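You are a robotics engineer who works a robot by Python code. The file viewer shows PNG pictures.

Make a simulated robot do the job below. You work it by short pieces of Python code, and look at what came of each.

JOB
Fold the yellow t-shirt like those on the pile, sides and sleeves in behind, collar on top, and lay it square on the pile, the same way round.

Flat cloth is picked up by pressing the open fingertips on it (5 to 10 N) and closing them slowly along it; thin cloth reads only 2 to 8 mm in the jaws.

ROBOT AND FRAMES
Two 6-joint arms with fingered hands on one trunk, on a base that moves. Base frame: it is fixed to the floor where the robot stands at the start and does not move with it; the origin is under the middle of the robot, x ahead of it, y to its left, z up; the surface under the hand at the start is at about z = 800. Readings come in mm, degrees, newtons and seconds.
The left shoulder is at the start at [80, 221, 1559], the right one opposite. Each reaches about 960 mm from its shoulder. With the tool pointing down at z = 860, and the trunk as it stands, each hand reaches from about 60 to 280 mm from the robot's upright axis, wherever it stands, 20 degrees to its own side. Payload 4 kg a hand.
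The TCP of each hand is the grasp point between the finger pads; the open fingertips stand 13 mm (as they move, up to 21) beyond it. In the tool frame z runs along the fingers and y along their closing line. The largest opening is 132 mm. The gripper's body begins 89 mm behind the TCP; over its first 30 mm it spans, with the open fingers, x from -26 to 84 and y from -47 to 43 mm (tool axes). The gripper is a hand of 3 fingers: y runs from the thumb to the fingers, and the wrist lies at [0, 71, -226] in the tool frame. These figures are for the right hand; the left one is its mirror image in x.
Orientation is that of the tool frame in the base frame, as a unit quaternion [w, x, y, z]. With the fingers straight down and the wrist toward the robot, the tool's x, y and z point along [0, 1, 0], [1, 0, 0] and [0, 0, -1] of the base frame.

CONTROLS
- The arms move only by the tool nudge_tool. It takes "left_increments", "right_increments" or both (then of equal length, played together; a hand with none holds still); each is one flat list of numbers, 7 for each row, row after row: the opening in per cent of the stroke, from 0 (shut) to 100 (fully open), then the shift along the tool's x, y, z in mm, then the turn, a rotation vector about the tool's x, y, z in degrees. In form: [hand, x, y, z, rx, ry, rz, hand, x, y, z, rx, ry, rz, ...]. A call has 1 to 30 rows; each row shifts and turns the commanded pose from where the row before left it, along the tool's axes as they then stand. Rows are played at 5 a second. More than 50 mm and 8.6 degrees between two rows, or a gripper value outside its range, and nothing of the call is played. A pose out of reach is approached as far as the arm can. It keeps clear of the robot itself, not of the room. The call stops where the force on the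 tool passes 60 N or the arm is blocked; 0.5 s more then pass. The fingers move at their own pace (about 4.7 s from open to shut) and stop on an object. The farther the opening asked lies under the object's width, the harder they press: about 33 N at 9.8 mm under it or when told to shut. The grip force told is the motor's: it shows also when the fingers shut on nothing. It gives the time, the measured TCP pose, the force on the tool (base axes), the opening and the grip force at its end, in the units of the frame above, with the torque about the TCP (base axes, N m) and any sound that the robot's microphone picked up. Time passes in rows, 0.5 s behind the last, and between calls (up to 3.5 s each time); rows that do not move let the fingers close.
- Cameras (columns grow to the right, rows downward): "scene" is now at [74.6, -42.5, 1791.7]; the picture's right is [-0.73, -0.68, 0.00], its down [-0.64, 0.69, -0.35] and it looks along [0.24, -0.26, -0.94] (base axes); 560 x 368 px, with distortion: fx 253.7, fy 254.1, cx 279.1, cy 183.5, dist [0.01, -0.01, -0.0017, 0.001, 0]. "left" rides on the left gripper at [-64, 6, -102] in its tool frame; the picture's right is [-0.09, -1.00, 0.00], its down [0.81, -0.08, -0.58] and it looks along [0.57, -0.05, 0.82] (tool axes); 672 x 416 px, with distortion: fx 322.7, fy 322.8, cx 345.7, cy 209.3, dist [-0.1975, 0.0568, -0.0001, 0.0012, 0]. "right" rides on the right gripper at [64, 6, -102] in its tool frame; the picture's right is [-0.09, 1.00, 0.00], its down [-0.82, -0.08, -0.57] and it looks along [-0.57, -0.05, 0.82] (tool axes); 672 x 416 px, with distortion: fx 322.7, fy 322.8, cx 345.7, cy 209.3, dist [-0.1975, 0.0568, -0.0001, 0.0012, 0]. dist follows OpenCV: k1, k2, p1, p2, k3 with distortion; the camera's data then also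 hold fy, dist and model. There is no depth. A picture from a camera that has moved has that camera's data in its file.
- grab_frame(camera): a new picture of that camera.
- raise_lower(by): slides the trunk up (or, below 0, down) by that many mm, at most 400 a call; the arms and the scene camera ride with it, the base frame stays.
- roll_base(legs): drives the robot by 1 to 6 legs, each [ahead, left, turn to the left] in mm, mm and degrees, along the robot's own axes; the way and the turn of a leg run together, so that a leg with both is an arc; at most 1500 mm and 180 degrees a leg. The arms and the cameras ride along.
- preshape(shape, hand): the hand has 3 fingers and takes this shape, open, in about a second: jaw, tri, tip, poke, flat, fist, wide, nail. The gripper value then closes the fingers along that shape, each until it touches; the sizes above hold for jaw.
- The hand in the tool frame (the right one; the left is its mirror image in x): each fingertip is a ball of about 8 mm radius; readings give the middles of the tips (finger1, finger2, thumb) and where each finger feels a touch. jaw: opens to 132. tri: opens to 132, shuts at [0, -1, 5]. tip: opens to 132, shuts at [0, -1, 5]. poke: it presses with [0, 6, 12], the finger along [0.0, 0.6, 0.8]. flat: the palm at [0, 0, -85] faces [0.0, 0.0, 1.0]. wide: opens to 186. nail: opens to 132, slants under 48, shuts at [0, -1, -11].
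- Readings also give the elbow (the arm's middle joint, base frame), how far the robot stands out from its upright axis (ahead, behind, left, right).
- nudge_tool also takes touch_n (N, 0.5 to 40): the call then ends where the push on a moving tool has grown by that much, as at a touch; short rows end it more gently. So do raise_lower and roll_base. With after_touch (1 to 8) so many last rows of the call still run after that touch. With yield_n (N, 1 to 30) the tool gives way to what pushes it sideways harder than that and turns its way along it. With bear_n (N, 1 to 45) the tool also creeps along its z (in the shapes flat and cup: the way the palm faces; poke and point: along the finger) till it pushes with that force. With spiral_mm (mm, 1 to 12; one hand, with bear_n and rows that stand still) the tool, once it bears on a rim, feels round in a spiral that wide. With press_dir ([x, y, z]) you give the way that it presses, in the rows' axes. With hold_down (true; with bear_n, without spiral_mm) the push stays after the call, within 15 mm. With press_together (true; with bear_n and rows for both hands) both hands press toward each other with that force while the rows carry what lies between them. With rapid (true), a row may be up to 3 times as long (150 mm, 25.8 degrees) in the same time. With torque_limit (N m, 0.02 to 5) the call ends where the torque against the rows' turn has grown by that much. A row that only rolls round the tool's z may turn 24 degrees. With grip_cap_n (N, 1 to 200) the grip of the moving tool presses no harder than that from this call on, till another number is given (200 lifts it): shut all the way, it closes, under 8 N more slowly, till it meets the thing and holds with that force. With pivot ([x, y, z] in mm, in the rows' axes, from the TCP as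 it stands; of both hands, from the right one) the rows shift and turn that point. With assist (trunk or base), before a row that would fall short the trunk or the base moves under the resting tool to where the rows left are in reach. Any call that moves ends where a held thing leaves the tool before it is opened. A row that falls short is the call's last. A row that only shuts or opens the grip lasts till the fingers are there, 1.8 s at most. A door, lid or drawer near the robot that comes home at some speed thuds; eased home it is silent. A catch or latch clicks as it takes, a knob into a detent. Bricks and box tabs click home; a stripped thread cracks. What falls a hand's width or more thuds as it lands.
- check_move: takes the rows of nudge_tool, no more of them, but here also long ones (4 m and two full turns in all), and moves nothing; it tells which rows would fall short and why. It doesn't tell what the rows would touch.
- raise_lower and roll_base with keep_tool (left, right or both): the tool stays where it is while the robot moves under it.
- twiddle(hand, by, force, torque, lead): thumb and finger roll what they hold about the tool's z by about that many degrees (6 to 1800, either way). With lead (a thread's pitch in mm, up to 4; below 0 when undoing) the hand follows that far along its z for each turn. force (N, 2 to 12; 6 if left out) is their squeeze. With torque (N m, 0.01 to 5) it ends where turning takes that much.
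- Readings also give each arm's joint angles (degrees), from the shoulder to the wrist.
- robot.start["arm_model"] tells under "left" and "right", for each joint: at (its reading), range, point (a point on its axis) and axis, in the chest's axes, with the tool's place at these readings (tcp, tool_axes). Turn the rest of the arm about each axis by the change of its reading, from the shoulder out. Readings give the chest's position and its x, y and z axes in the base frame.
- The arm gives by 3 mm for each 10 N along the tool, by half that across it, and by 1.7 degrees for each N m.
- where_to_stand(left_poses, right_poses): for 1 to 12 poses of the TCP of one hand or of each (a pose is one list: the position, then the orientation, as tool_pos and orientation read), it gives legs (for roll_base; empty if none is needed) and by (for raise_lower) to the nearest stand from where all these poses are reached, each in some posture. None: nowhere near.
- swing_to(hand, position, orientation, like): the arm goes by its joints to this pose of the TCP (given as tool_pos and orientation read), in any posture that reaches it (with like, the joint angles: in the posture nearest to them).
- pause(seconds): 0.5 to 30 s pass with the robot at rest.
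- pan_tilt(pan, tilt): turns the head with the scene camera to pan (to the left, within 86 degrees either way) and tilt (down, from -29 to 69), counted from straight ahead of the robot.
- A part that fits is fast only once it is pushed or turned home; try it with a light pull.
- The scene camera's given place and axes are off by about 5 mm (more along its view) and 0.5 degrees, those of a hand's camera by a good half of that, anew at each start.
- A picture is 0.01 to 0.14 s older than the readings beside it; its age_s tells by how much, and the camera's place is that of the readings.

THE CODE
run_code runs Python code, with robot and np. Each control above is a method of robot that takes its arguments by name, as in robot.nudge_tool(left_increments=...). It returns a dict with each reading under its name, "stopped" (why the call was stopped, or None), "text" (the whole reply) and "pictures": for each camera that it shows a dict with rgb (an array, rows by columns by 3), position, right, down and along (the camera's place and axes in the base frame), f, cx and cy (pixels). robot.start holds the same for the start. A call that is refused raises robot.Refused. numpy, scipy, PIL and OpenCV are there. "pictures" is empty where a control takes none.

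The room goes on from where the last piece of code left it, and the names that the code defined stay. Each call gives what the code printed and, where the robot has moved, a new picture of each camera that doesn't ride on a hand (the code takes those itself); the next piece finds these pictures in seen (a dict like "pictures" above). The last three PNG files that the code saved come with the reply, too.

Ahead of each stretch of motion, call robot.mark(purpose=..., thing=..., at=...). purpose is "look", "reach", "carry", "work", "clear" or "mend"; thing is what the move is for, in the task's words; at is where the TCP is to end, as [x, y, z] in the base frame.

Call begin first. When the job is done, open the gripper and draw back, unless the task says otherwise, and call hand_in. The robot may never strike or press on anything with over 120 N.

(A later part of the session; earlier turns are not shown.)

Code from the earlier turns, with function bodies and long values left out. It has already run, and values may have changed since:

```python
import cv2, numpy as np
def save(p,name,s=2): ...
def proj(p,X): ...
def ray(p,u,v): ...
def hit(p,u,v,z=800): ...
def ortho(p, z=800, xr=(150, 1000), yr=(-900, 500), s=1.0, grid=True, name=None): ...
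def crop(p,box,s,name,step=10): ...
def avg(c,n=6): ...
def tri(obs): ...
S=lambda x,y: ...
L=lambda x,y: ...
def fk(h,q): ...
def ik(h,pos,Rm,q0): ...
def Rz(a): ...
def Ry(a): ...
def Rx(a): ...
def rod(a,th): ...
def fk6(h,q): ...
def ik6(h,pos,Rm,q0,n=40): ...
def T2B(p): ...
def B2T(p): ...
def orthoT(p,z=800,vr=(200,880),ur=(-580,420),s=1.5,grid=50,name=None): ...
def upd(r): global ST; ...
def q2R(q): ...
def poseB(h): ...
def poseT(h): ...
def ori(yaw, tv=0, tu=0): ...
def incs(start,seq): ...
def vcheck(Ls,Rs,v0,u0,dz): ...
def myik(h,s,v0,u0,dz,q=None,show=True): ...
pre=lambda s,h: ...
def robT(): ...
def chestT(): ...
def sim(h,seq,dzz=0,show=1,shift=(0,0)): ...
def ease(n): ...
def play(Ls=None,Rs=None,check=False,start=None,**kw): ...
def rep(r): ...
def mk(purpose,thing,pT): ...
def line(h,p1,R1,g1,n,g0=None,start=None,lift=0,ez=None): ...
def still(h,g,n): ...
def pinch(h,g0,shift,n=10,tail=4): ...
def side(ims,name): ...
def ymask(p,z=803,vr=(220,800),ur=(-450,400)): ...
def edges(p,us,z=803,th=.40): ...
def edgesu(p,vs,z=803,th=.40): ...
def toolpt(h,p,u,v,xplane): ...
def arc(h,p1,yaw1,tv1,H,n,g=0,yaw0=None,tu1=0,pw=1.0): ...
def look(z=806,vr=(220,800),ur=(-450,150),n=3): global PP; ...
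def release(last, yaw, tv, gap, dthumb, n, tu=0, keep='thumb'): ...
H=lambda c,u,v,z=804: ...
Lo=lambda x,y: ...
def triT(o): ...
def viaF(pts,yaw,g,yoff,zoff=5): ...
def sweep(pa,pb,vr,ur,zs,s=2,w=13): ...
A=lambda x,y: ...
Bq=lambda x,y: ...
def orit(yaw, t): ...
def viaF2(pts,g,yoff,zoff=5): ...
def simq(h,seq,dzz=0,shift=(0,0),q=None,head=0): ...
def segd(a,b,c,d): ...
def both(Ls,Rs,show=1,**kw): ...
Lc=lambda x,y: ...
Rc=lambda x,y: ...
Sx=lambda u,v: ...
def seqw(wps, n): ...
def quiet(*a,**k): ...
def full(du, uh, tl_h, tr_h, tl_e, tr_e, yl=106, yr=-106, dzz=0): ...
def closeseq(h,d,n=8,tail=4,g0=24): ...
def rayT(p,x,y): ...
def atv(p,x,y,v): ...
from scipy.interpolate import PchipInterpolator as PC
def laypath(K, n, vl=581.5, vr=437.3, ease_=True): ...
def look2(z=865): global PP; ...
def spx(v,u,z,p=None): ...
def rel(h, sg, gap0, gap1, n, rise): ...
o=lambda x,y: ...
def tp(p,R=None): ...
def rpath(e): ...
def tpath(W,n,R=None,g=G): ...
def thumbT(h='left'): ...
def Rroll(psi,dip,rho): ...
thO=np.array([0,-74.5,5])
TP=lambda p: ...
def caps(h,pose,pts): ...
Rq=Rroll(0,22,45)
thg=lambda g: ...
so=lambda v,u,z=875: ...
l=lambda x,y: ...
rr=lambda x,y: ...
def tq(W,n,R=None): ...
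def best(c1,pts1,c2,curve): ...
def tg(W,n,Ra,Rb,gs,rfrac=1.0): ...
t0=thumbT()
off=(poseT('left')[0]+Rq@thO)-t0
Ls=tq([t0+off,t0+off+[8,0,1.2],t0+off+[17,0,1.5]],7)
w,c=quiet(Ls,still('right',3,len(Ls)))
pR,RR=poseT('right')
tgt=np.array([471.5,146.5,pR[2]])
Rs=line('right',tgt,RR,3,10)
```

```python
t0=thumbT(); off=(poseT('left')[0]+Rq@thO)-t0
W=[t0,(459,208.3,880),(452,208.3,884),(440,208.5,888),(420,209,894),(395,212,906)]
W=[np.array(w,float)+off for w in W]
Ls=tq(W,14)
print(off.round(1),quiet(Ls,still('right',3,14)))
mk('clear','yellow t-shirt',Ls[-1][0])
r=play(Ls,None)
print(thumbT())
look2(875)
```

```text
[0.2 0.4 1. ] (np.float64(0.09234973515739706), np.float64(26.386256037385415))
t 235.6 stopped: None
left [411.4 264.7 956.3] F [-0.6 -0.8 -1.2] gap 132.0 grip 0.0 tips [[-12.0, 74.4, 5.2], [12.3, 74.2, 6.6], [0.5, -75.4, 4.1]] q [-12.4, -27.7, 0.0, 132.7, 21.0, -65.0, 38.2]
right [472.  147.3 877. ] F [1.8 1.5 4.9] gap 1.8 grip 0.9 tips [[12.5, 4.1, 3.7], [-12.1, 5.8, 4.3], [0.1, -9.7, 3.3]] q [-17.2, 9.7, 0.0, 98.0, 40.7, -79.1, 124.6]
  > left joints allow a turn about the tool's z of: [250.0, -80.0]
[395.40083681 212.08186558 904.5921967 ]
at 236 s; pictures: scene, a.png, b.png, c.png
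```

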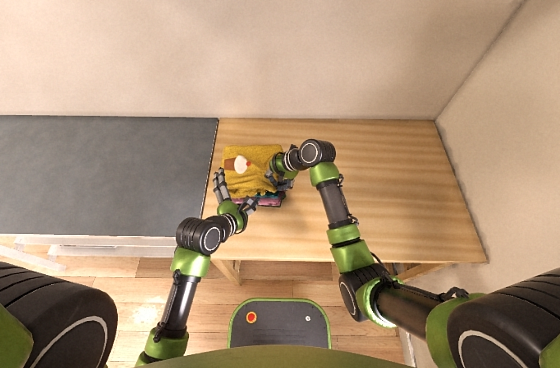

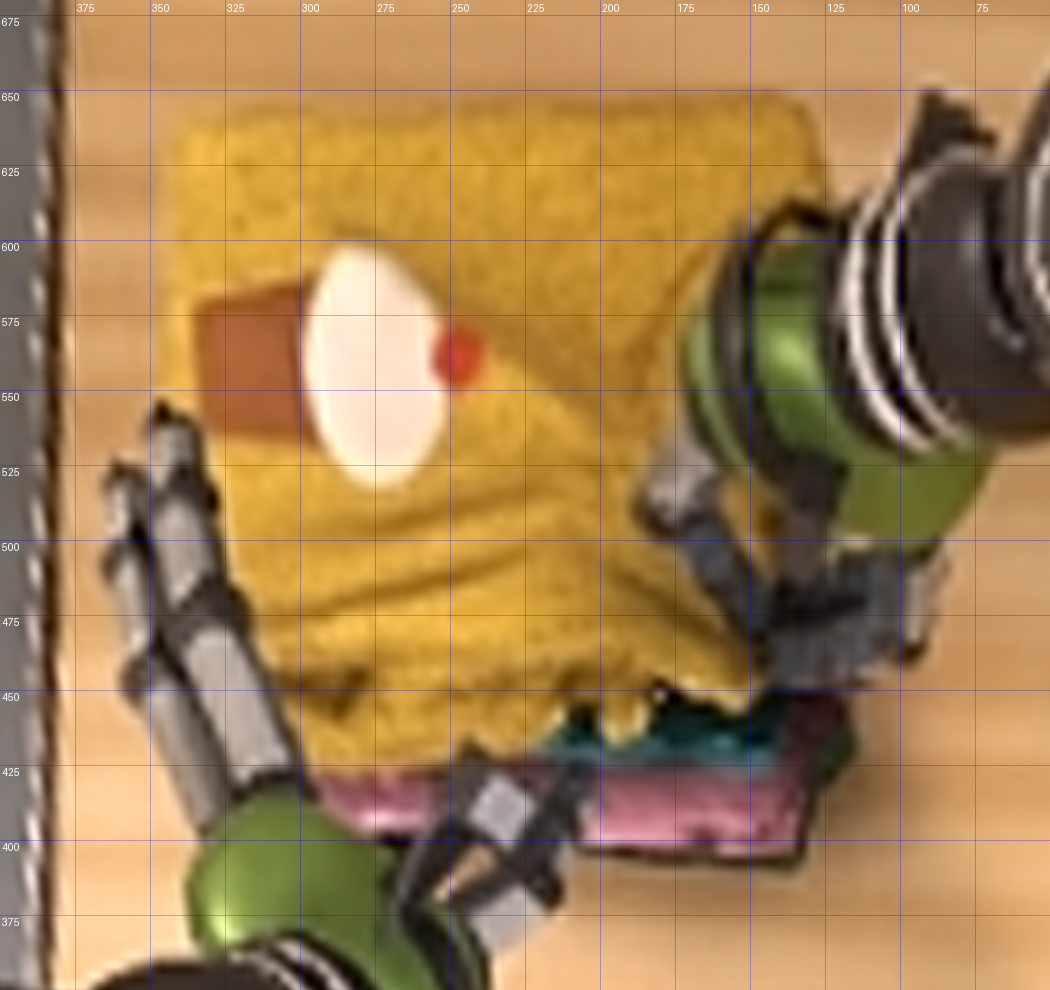

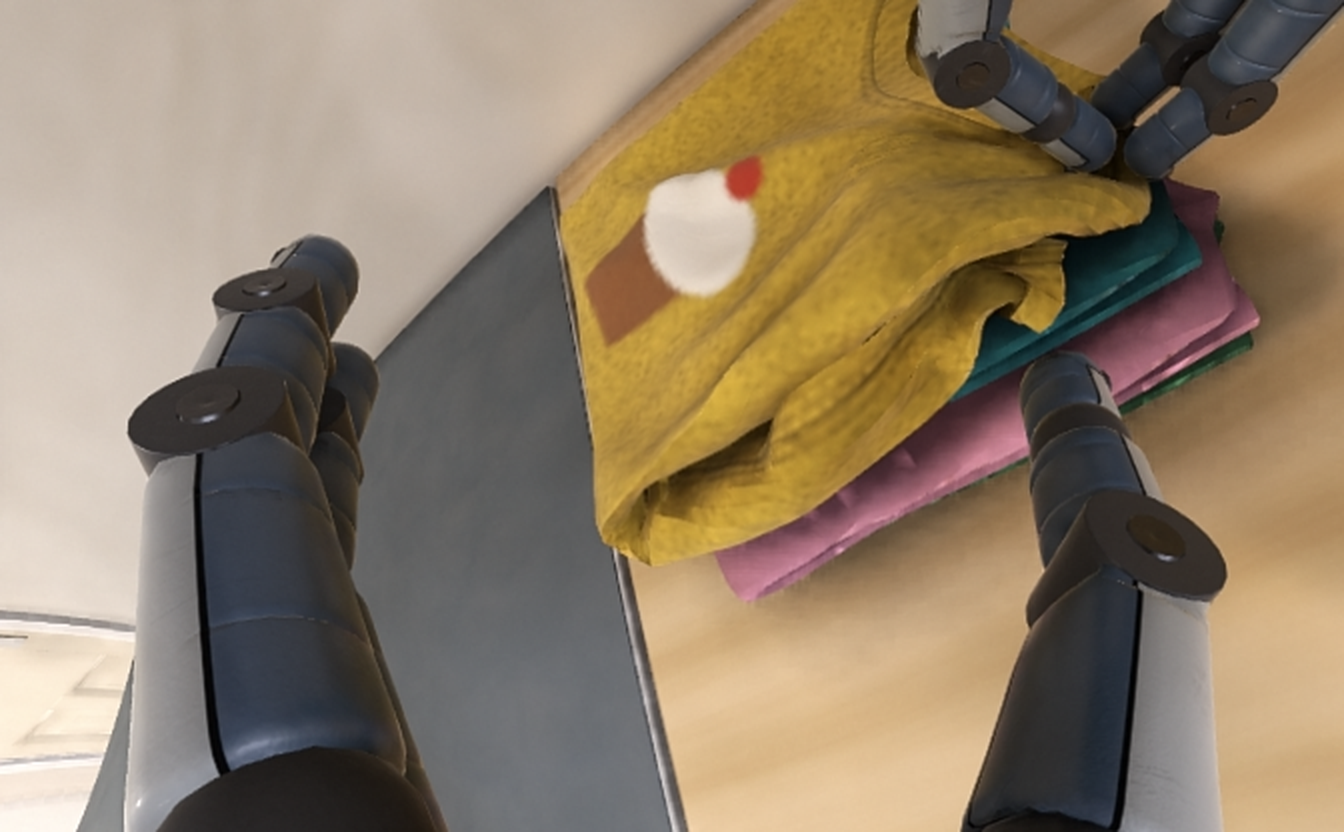

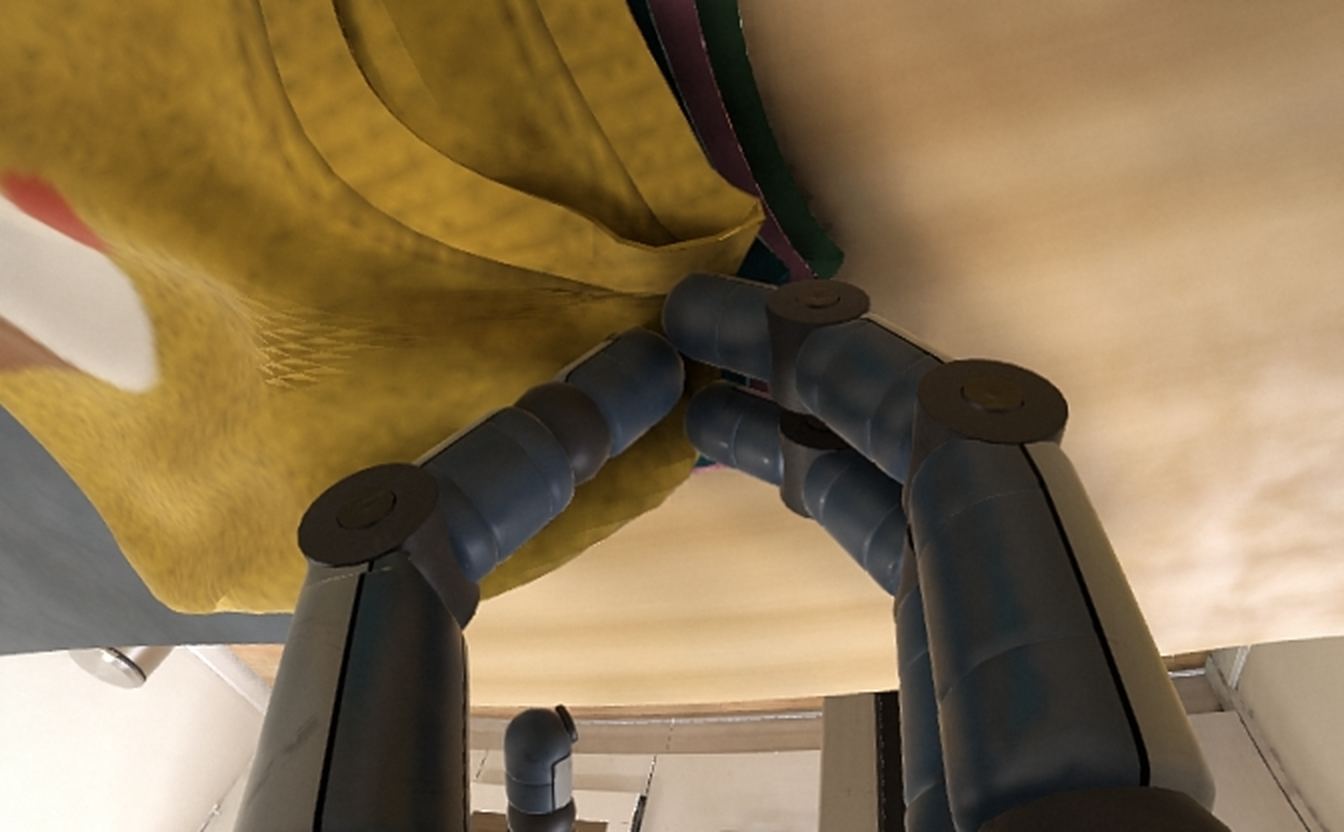

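```python
L_=PP['left'];R_=PP['right'];sc=PP['scene']
print('cherry',triT([l(743,178),rr(55,207),so(561,247,875)]))
print('cherry l/so',triT([l(743,178),so(561,247,875)]))
print('cherry l/r',triT([l(743,178),rr(55,207)]))
print('cup corner near',triT([l(606,345),so(537,334,875)]))
print('cup corner far',triT([l(585,281),so(578,335,875)]))
print('cream near tip',triT([l(706,296),so(517,273,875)]), triT([l(706,296),rr(140,390)]))
from PIL import Image
im=Image.fromarray(PP['left']['rgb'].astype(np.uint8)).crop((260,0,660,320)).resize((1400,1120),Image.LANCZOS); im.save('b.png')
```

```text
cherry (array([548.6, 247.3, 890.8]), array([2.9, 1.4, 2.9]))
cherry l/so (array([555.6, 248. , 883. ]), array([2.2, 2.2]))
cherry l/r (array([548.6, 249.7, 889.6]), array([1.3, 1.3]))
cup corner near (array([533.2, 334.9, 878.2]), array([2.3, 2.3]))
cup corner far (array([569.6, 333.9, 885.3]), array([1.9, 1.9]))
cream near tip (array([503.7, 275.1, 892.3]), array([5.7, 5.7])) (array([509.8, 283.1, 884.1]), array([0.5, 0.5]))
at 236 s; pictures: b.png
```

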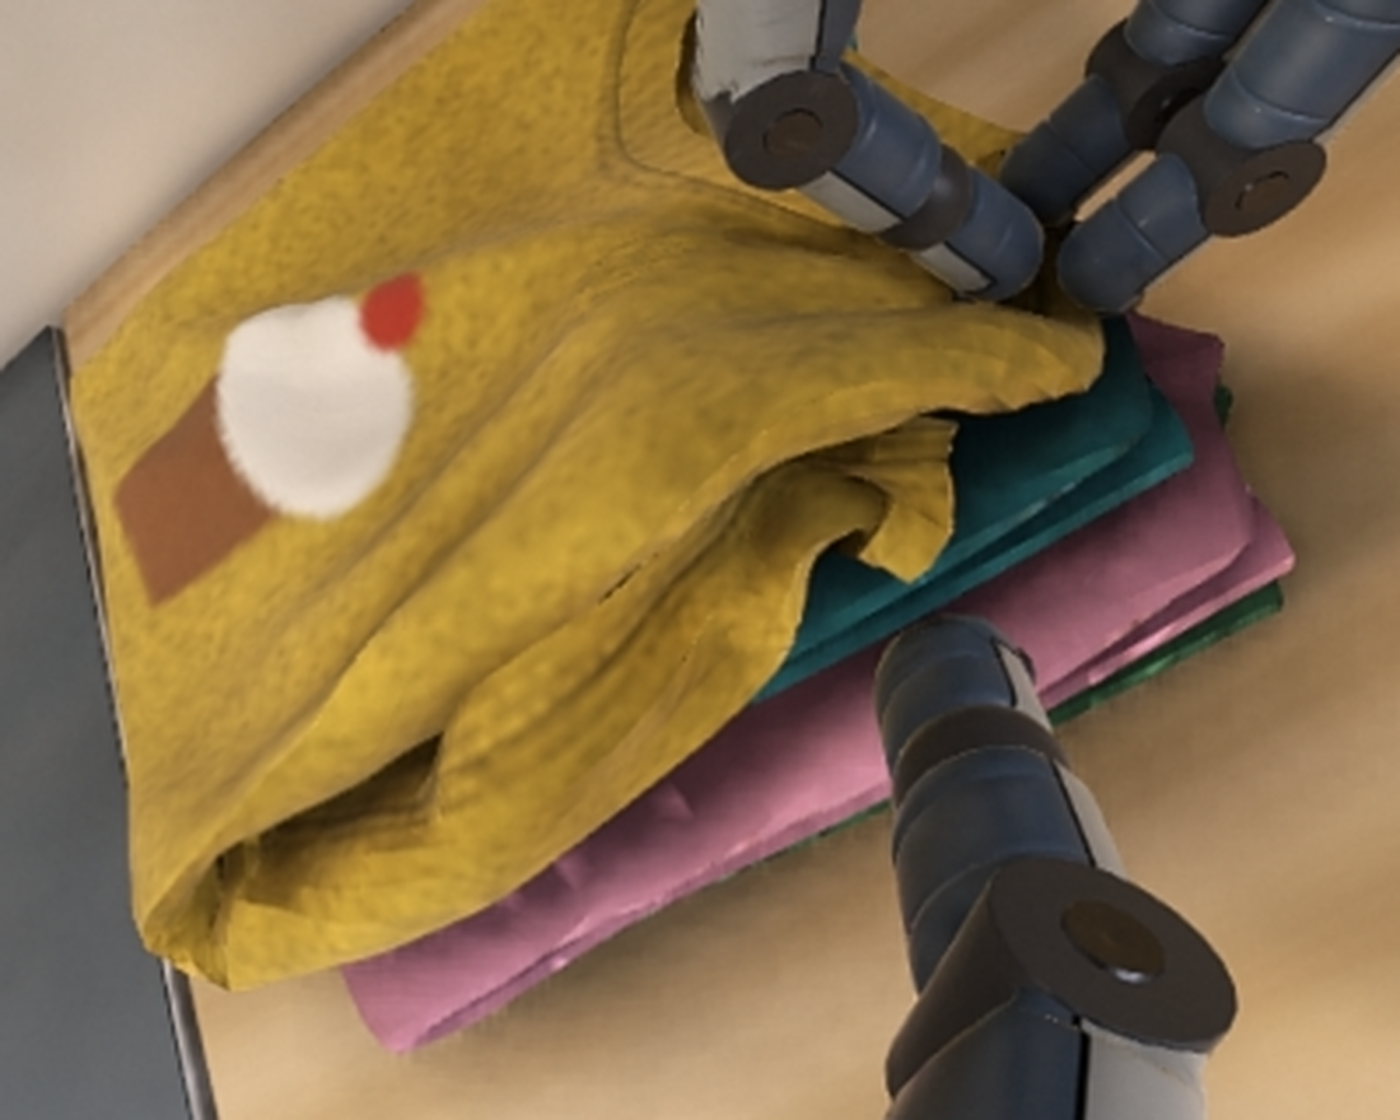

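```python
PPa=dict(PP)
pR,RR=poseT('right')
# rise straight first, then drift toward the robot's right while opening
W=np.array([pR,pR+[0,0,12],pR+[-1,-3,35],[466,125,950]],float)
s=np.r_[0,np.cumsum(np.linalg.norm(np.diff(W,axis=0),axis=1))]; f=PC(s/s[-1],W)
Rs=[(f(min(1,e)),RR,3 if i<4 else 3+(i-3)*4.5) for i,e in enumerate(ease(10))]
print(quiet(still('left',100,10),Rs))
mk('clear','yellow t-shirt',W[-1])
r=play(None,Rs)
look2(875)
```

```text
(np.float64(0.19556229524170116), np.float64(68.38552230010997))
t 237.9 stopped: None
left [411.7 264.5 956.3] F [-0.4 -0.8 -1.1] gap 132.0 grip 0.1 tips [[-12.0, 74.4, 5.2], [12.3, 74.2, 6.6], [0.5, -75.4, 4.1]] q [-12.4, -27.7, 0.0, 132.7, 21.0, -65.0, 38.2]
right [465.9 124.7 947.6] F [-0.2  0.  -0.4] gap 39.0 grip 0.0 tips [[12.1, 28.5, 5.3], [-12.1, 27.5, 5.5], [0.2, -29.0, 4.1]] q [-14.6, 11.1, 0.0, 108.5, 41.1, -89.8, 130.7]
  > right joints allow a turn about the tool's z of: [40.0, -40.0]
at 238 s; pictures: scene, a.png, b.png, c.png
```

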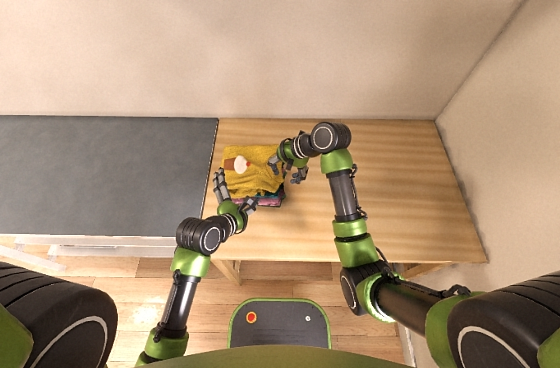

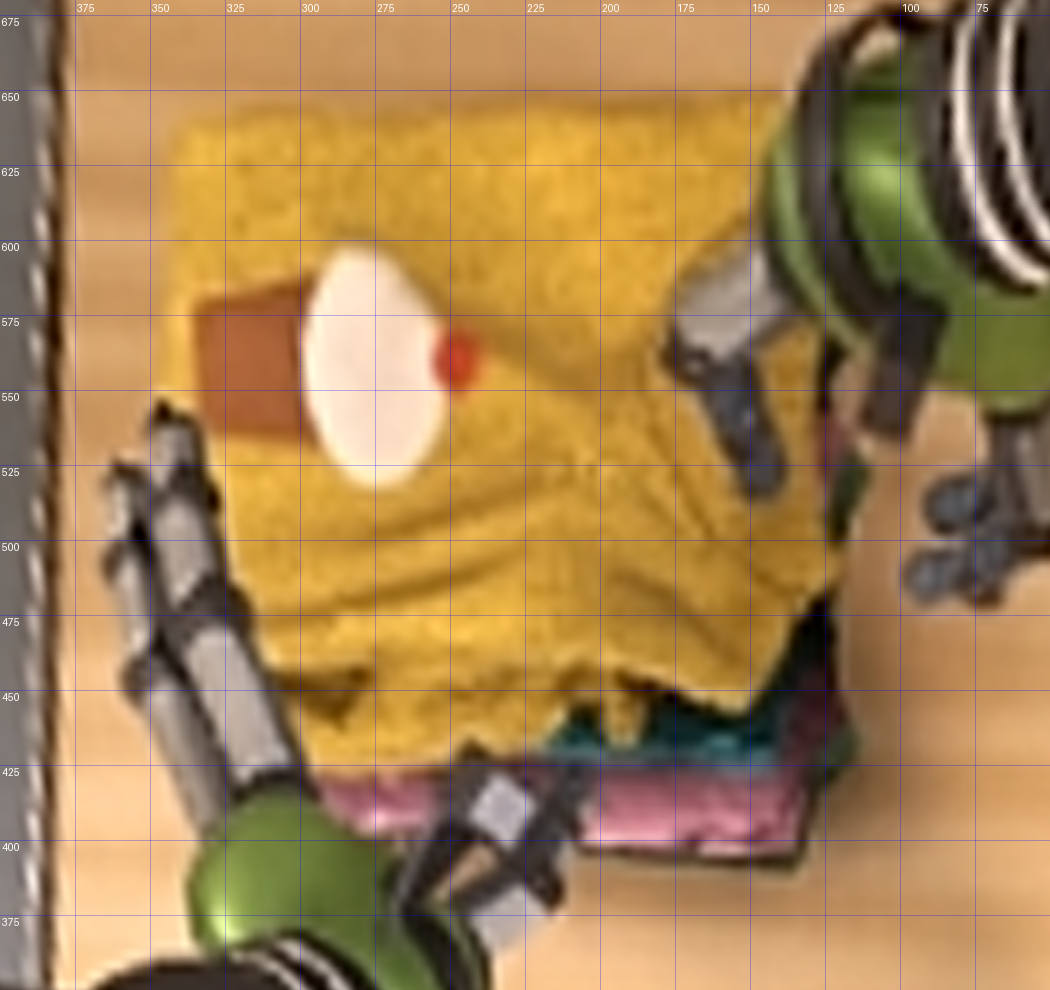

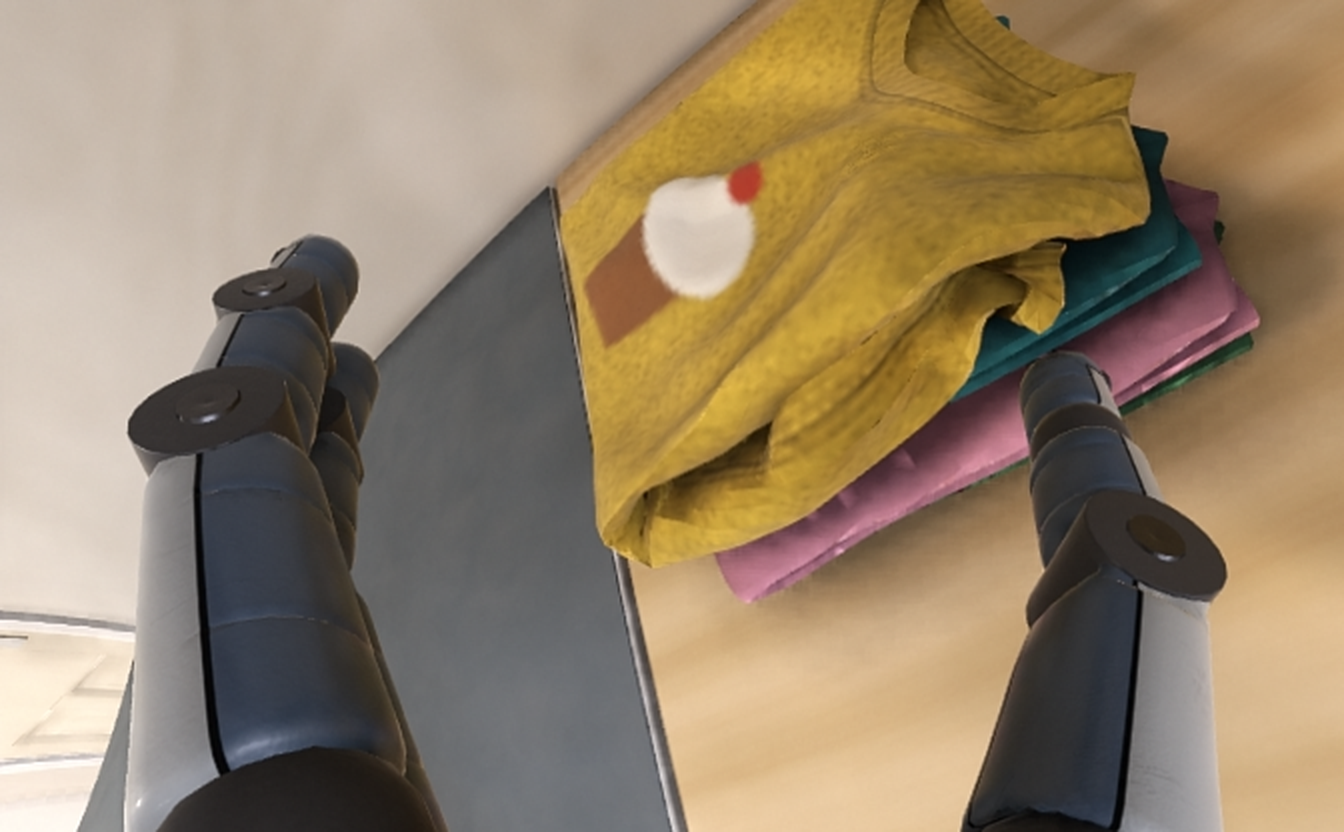

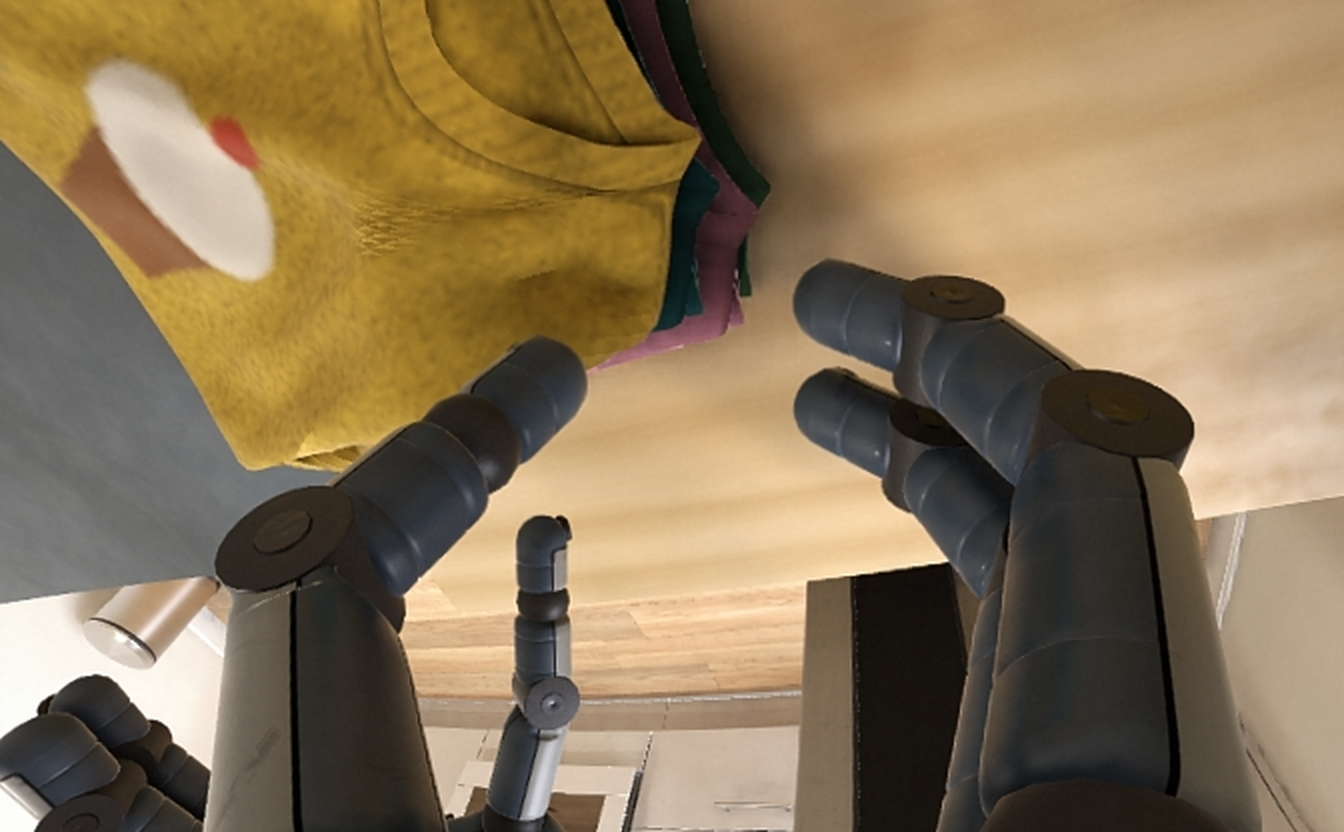

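```python
import cv2
from scipy import ndimage as ndi
def samp(cam,V,U,z):
    P=np.stack([V,U,np.full_like(V,z)],-1).reshape(-1,3)
    Pb=P@Rz(-15.1).T if True else None
    xy=np.array(proj(cam,Pb))
    if xy.shape[0]==2 and xy.shape[1]!=2: xy=xy.T
    g=cam['rgb'].astype(np.float32)
    return cv2.remap(g,xy[:,0].reshape(V.shape).astype(np.float32),xy[:,1].reshape(V.shape).astype(np.float32),cv2.INTER_CUBIC,borderValue=0)
print(T2B([500,200,880]), np.array([500,200,880])@Rz(-15.1).T)
vs=np.arange(660,400,-0.5); us=np.arange(370,100,-0.5); V,U=np.meshgrid(vs,us,indexing='ij')
def hp(a):
    a=np.log(a.sum(-1).clip(5)); return ndi.gaussian_filter(a,1.5)-ndi.gaussian_filter(a,6)
zs=np.arange(850,912,1.0); S=[]
for z in zs:
    a=hp(samp(PP['left'],V,U,z)); b=hp(samp(PP['right'],V,U,z))
    w=lambda x:ndi.gaussian_filter(x,12)
    S.append(w(a*b)/np.sqrt(w(a*a)*w(b*b)+1e-12))
S=np.array(S); Z=zs[S.argmax(0)]; C=S.max(0)
for v in range(620,430,-15):
    i=int((660-v)*2); print(v,' '.join(('%4d'%Z[i,int((370-u)*2)] if C[i,int((370-u)*2)]>0.4 else '   .') for u in range(340,130,-15)))
print('   ',' '.join('%4d'%u for u in range(340,130,-15)))
Image.fromarray(np.hstack([samp(PP['left'],V,U,882),samp(PP['right'],V,U,882)]).clip(0,255).astype(np.uint8)).resize((1620,780)).save('b.png')
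```

```text
[534.83721717  62.84227185 880.        ] [534.83721717  62.84227185 880.        ]
620    .    .    .    .    .    .    .    .    .    .    .    .    .    .
605    .    .  887  876  876  869    .    .    .    .    .    .    .    .
590    .    .    .    .    .    .    .    .    .    .    .    .    .    .
575    .    .  888    .  887    .    .    .    .  866    .    .    .    .
560  886  887  861  895  893  890  890    .    .    .    .    .    .    .
545  884  886  892  892  891  888  887    .    .    .    .    .    .    .
530  882  881  889  889  888  888  888    .    .    .  890  874    .    .
515  883    .    .  887  885    .    .    .    .    .    .    .    .    .
500  885    .    .    .  883    .    .    .    .    .    .  862  862  873
485  888    .  865    .    .    .    .    .    .    .    .    .  873    .
470  892    .    .    .  891    .    .    .    .  861  858    .  877    .
455  894    .  892  891  892    .    .  850  889  863    .    .    .  882
440    .  904  903  891  857  854  884  850  850    .    .    .    .    .
     340  325  310  295  280  265  250  235  220  205  190  175  160  145
at 238 s; pictures: b.png
```

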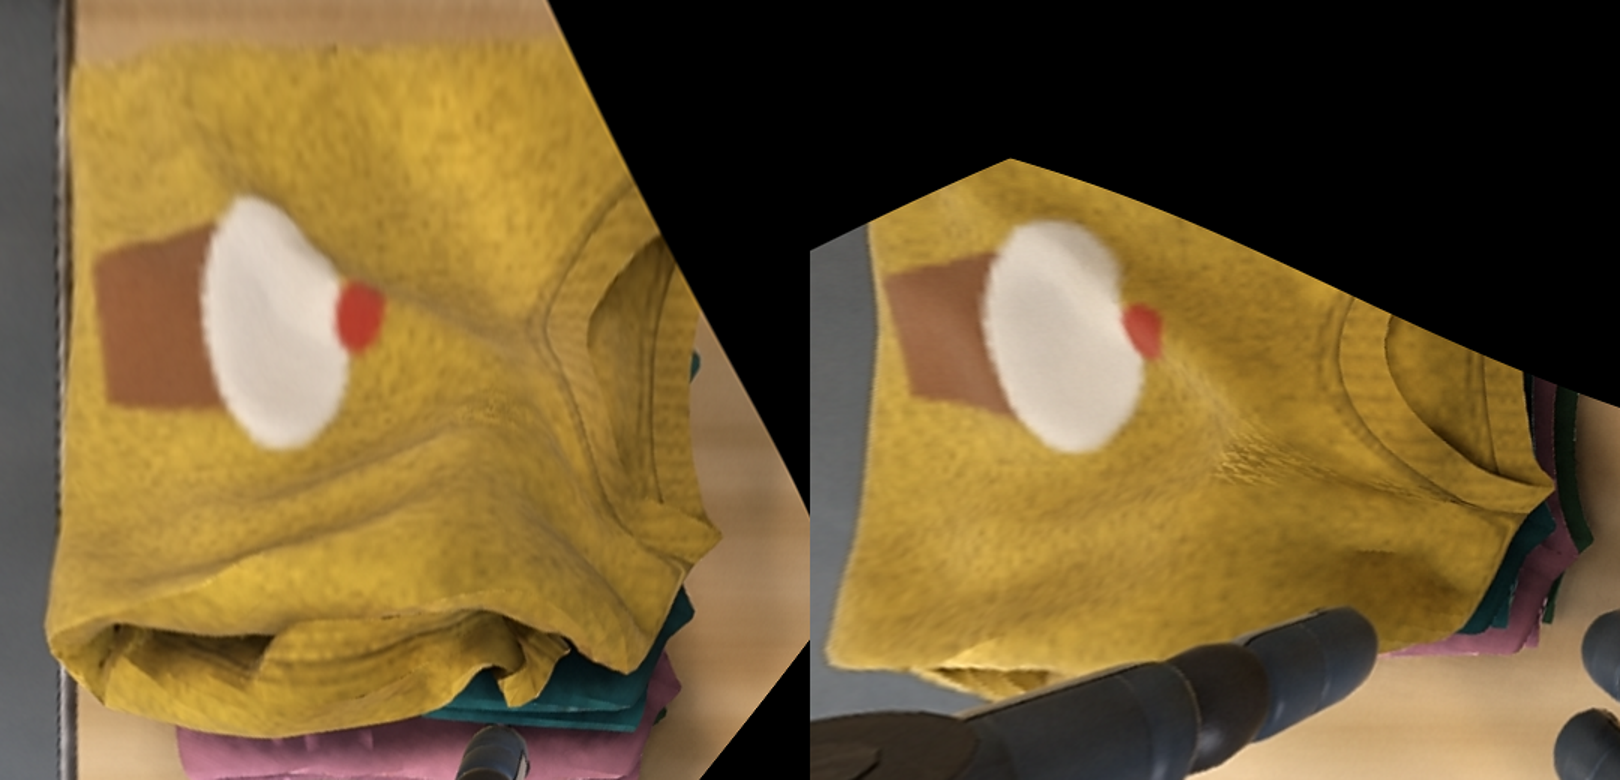

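```python
pL,RL=poseT('left'); pR,RR=poseT('right')
for tl,Rl in [((350,330,1010),RL),((360,345,1020),Rroll(0,30,45)),((340,320,1000),Rroll(0,35,45))]:
  for tr,Rr in [((410,0,990),ori(-95,-12,-8)),((400,-20,990),ori(-85,-12,-8))]:
    Ls=line('left',tl,Rl,100,10); Rs=line('right',tr,Rr,100,10,g0=30)
    print(tl,tr,quiet(Ls,Rs), simq('left',Ls)[-1][0].round(0), simq('right',Rs)[-1][0].round(0))
```

```text
(350, 330, 1010) (410, 0, 990) (np.float64(0.18326567500322805), np.float64(88.70696266891913)) [  9. -37. 146.  33. -78.  21.] [   3.    2.  127.   51. -106.  113.]
(350, 330, 1010) (400, -20, 990) (np.float64(0.19572705672414514), np.float64(88.76119484470047)) [  9. -37. 146.  33. -78.  21.] [   6.    2.  127.   55. -115.  105.]
(360, 345, 1020) (410, 0, 990) (np.float64(11.27698368598227), np.float64(88.84609957825664)) [ 13. -28. 147.  33. -97.  28.] [   3.    2.  127.   51. -106.  113.]
(360, 345, 1020) (400, -20, 990) (np.float64(11.27698368598227), np.float64(88.9084796264251)) [ 13. -28. 147.  33. -97.  28.] [   6.    2.  127.   55. -115.  105.]
(340, 320, 1000) (410, 0, 990) (np.float64(13.521423445527546), np.float64(89.29998937541144)) [  5. -30. 147.  29. -95.  36.] [   3.    2.  127.   51. -106.  113.]
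(340, 320, 1000) (400, -20, 990) (np.float64(13.521423445527546), np.float64(89.34059264459594)) [  5. -30. 147.  29. -95.  36.] [   6.    2.  127.   55. -115.  105.]
at 238 s; pictures: none, as the robot has not moved
```

```python
tl=(368,335,1020); tr=(410,0,995)
Ls=line('left',tl,RL,100,14); Rs=line('right',tr,ori(-95,-12,-8),100,14,g0=30)
w,c=quiet(Ls,Rs); print(w,c,simq('left',Ls)[-1][0].round(0))
if w<1 and c>3:
    mk('clear','yellow t-shirt',tr)
    r=play(Ls,Rs)
look2(875)
```

```text
0.19649779978619583 86.72762296455376 [ 10. -33. 146.  33. -82.  23.]
t 241.3 stopped: None
left [ 367.   335.  1020.4] F [-0.8 -0.8 -1.7] gap 132.0 grip 0.1 tips [[-12.0, 74.4, 5.2], [12.3, 74.2, 6.6], [0.5, -75.4, 4.1]] q [10.5, -33.6, 0.0, 146.7, 33.3, -82.1, 22.0]
right [ 4.099e+02 -2.000e-01  9.951e+02] F [-0.3  0.8 -0.1] gap 131.5 grip 0.0 tips [[11.9, 73.6, 5.4], [-11.7, 74.3, 5.0], [-0.3, -74.9, 4.4]] q [2.8, 1.7, 0.0, 128.6, 51.7, -107.1, 114.3]
  > left joints allow a turn about the tool's z of: [0.0, 0.0]
  > right joints allow a turn about the tool's z of: [60.0, -10.0]
at 241 s; pictures: scene, a.png, b.png, c.png
```

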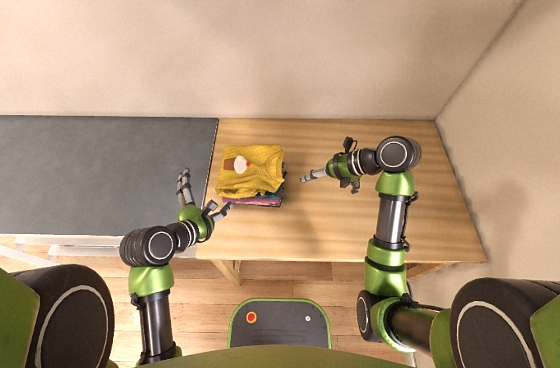

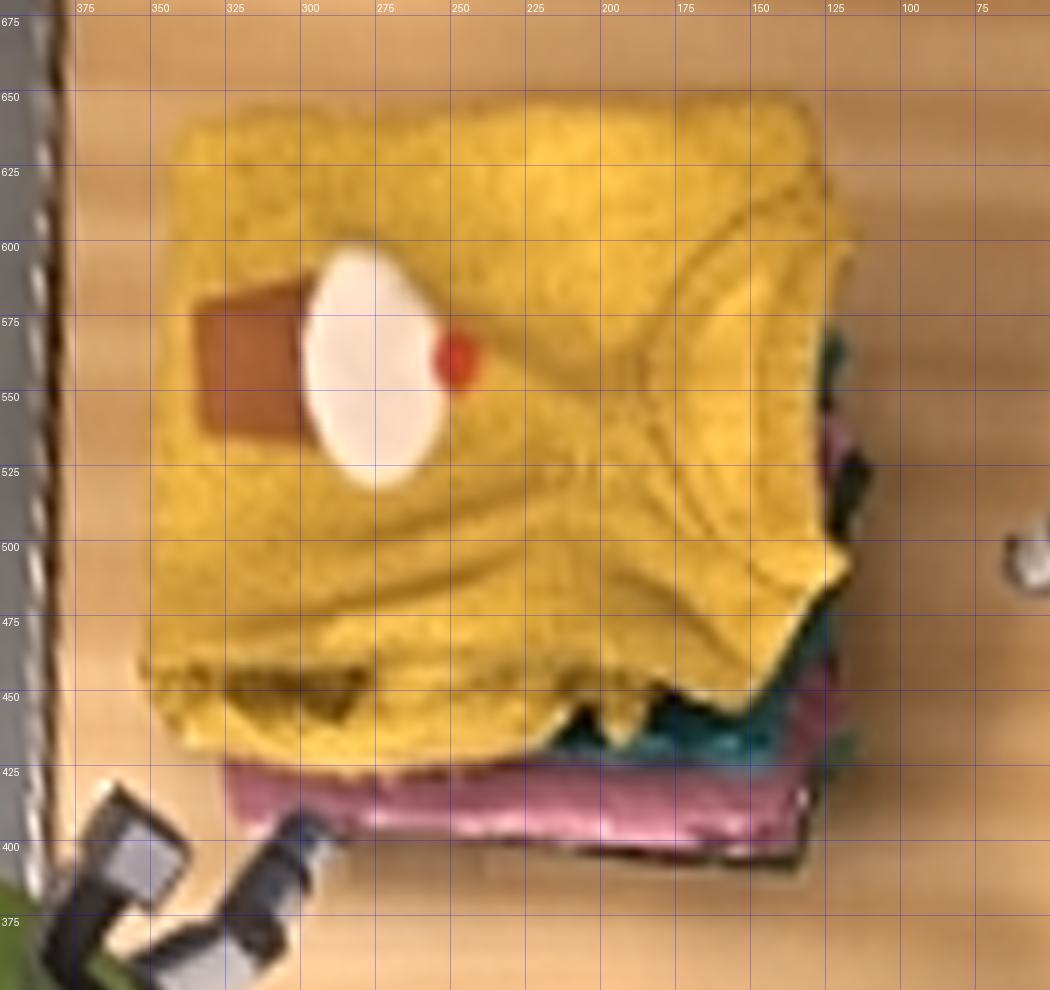

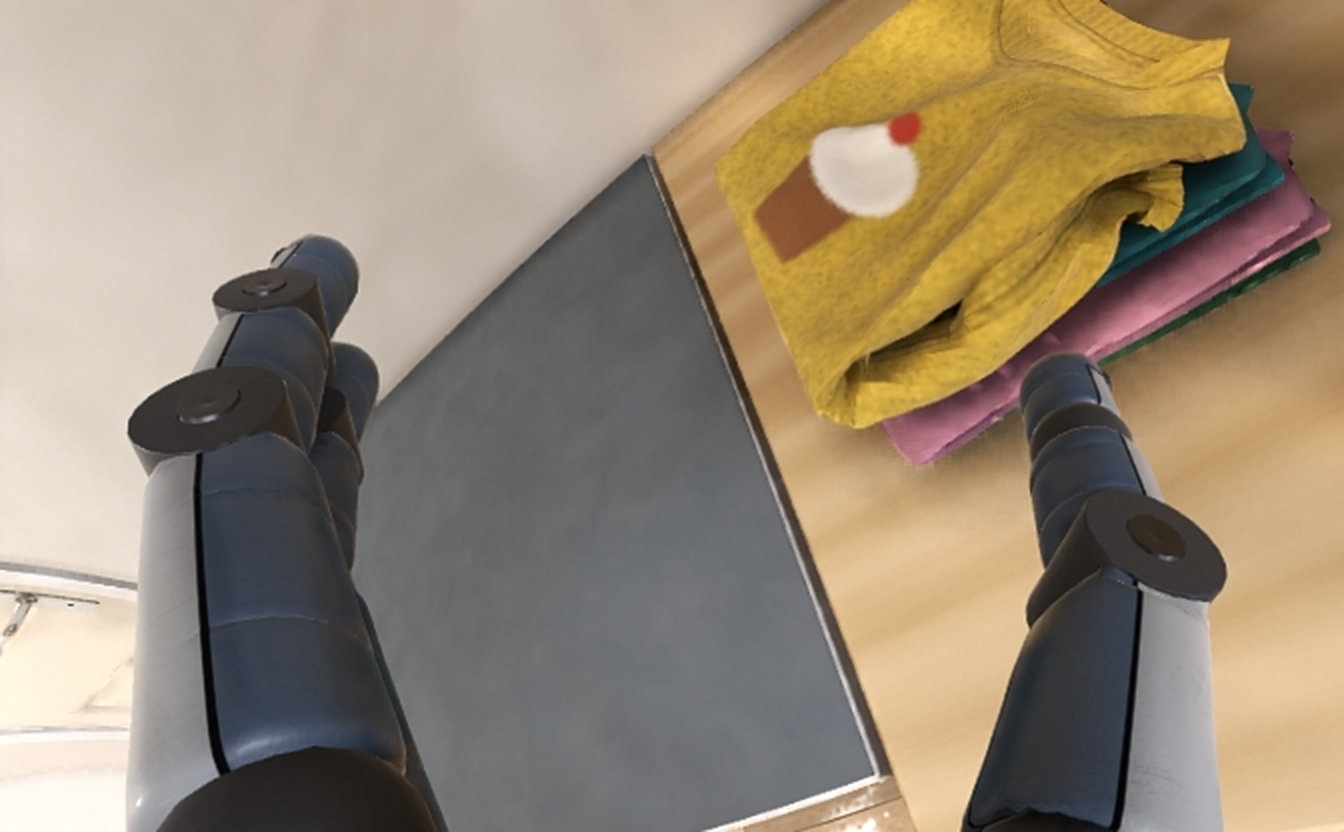

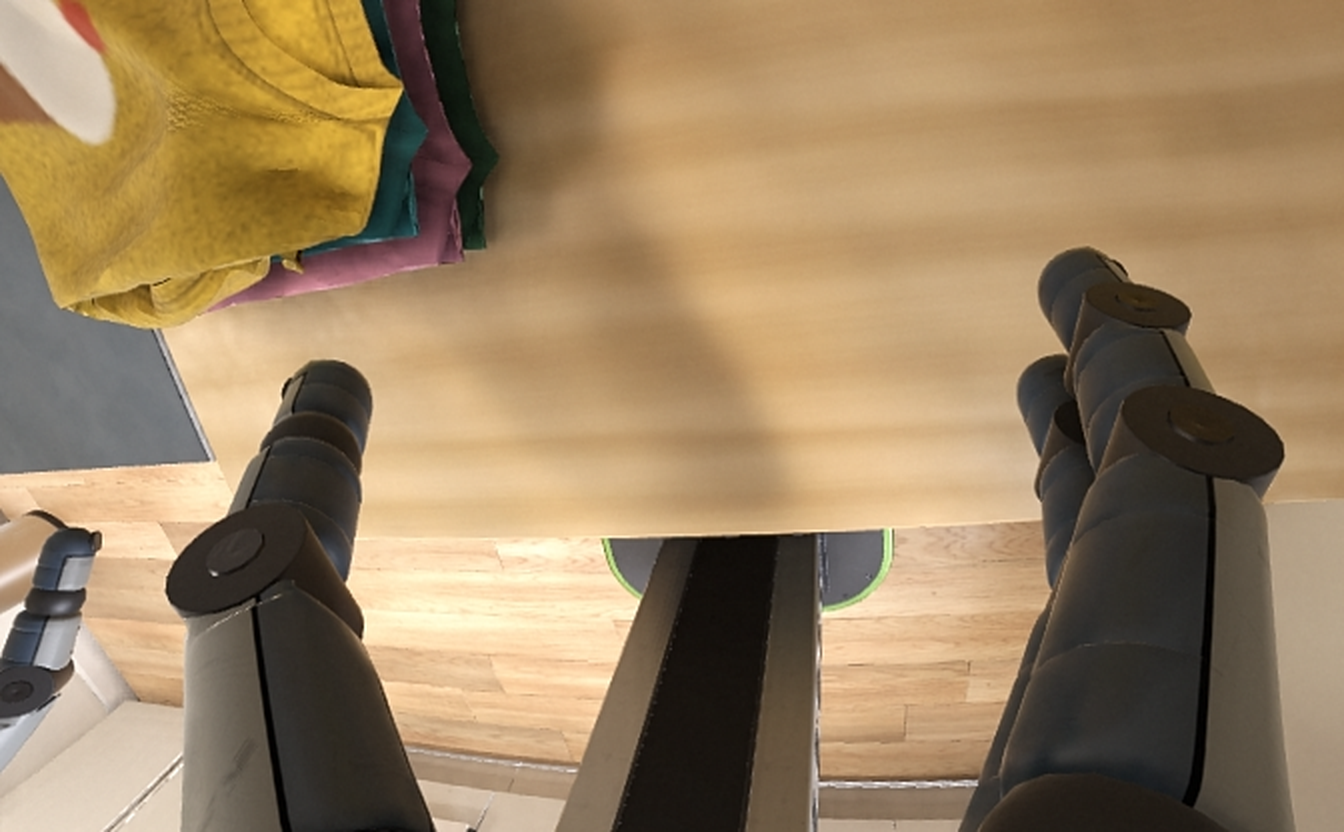

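```python
L_=PP['left'];R_=PP['right'];sc=PP['scene']
print('cams',[ (k,B2T(PP[k]['position']).round(0)) for k in PP])
print('Y collar tip near',triT([l(1229,39),rr(403,89),so(491,117,875)]), triT([l(1229,39),rr(403,89)]))
print('Y shoulder near',triT([l(1243,148),rr(364,229),so(445,150,875)]), triT([l(1243,148),rr(364,229)]))
print('teal collar tip near',triT([l(1253,87),rr(427,132)]))
print('teal shoulder',triT([l(1284,179),rr(417,236)]))
print('pink shoulder',triT([l(1329,229),rr(464,260)]))
print('pink collar tip',triT([l(1291,132),rr(472,166)]))
print('green shoulder',triT([l(1319,252),rr(485,247)]))
print('pink near-left',triT([l(918,464),so(403,322,875)]))
print('Y near-left corner',triT([l(817,411),rr(58,304),so(458,353,875)]))
print('Y far-left corner',triT([l(718,163),so(635,341,875)]), triT([l(718,163),(PPa['left'],560/2,212/2)]))
print('cherry',triT([l(905,129),so(560,248,875),(PPa['left'],743/2,180/2)]))
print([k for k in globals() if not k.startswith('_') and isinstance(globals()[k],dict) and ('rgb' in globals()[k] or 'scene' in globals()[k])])
orthoT(PP['scene'],z=872,vr=(380,680),ur=(80,380),s=4,grid=20,name='a.png')
Image.fromarray(np.hstack([samp(PP['left'],V,U,875),samp(PP['right'],V,U,875)]).clip(0,255).astype(np.uint8)).resize((1620,780)).save('b.png')
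```

```text
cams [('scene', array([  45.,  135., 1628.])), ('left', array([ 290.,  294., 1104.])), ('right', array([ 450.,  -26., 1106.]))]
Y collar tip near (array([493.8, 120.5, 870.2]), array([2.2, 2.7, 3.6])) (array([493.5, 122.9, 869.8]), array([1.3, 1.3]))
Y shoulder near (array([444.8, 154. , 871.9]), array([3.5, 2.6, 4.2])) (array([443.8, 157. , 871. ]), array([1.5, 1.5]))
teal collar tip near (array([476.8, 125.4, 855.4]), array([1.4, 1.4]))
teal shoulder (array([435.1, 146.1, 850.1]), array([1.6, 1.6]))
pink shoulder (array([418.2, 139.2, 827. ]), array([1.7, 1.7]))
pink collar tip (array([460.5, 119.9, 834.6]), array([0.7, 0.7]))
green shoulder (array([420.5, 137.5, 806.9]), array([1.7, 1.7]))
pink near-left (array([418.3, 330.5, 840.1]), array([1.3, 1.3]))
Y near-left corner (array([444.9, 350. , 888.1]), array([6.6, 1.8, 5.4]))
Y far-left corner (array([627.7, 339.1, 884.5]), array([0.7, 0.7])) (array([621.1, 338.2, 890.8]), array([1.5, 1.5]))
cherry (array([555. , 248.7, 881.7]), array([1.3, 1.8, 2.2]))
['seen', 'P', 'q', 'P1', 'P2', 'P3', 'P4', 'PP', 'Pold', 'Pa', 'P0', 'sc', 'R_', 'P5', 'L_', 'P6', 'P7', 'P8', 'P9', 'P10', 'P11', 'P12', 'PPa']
at 241 s; pictures: a.png, b.png
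```

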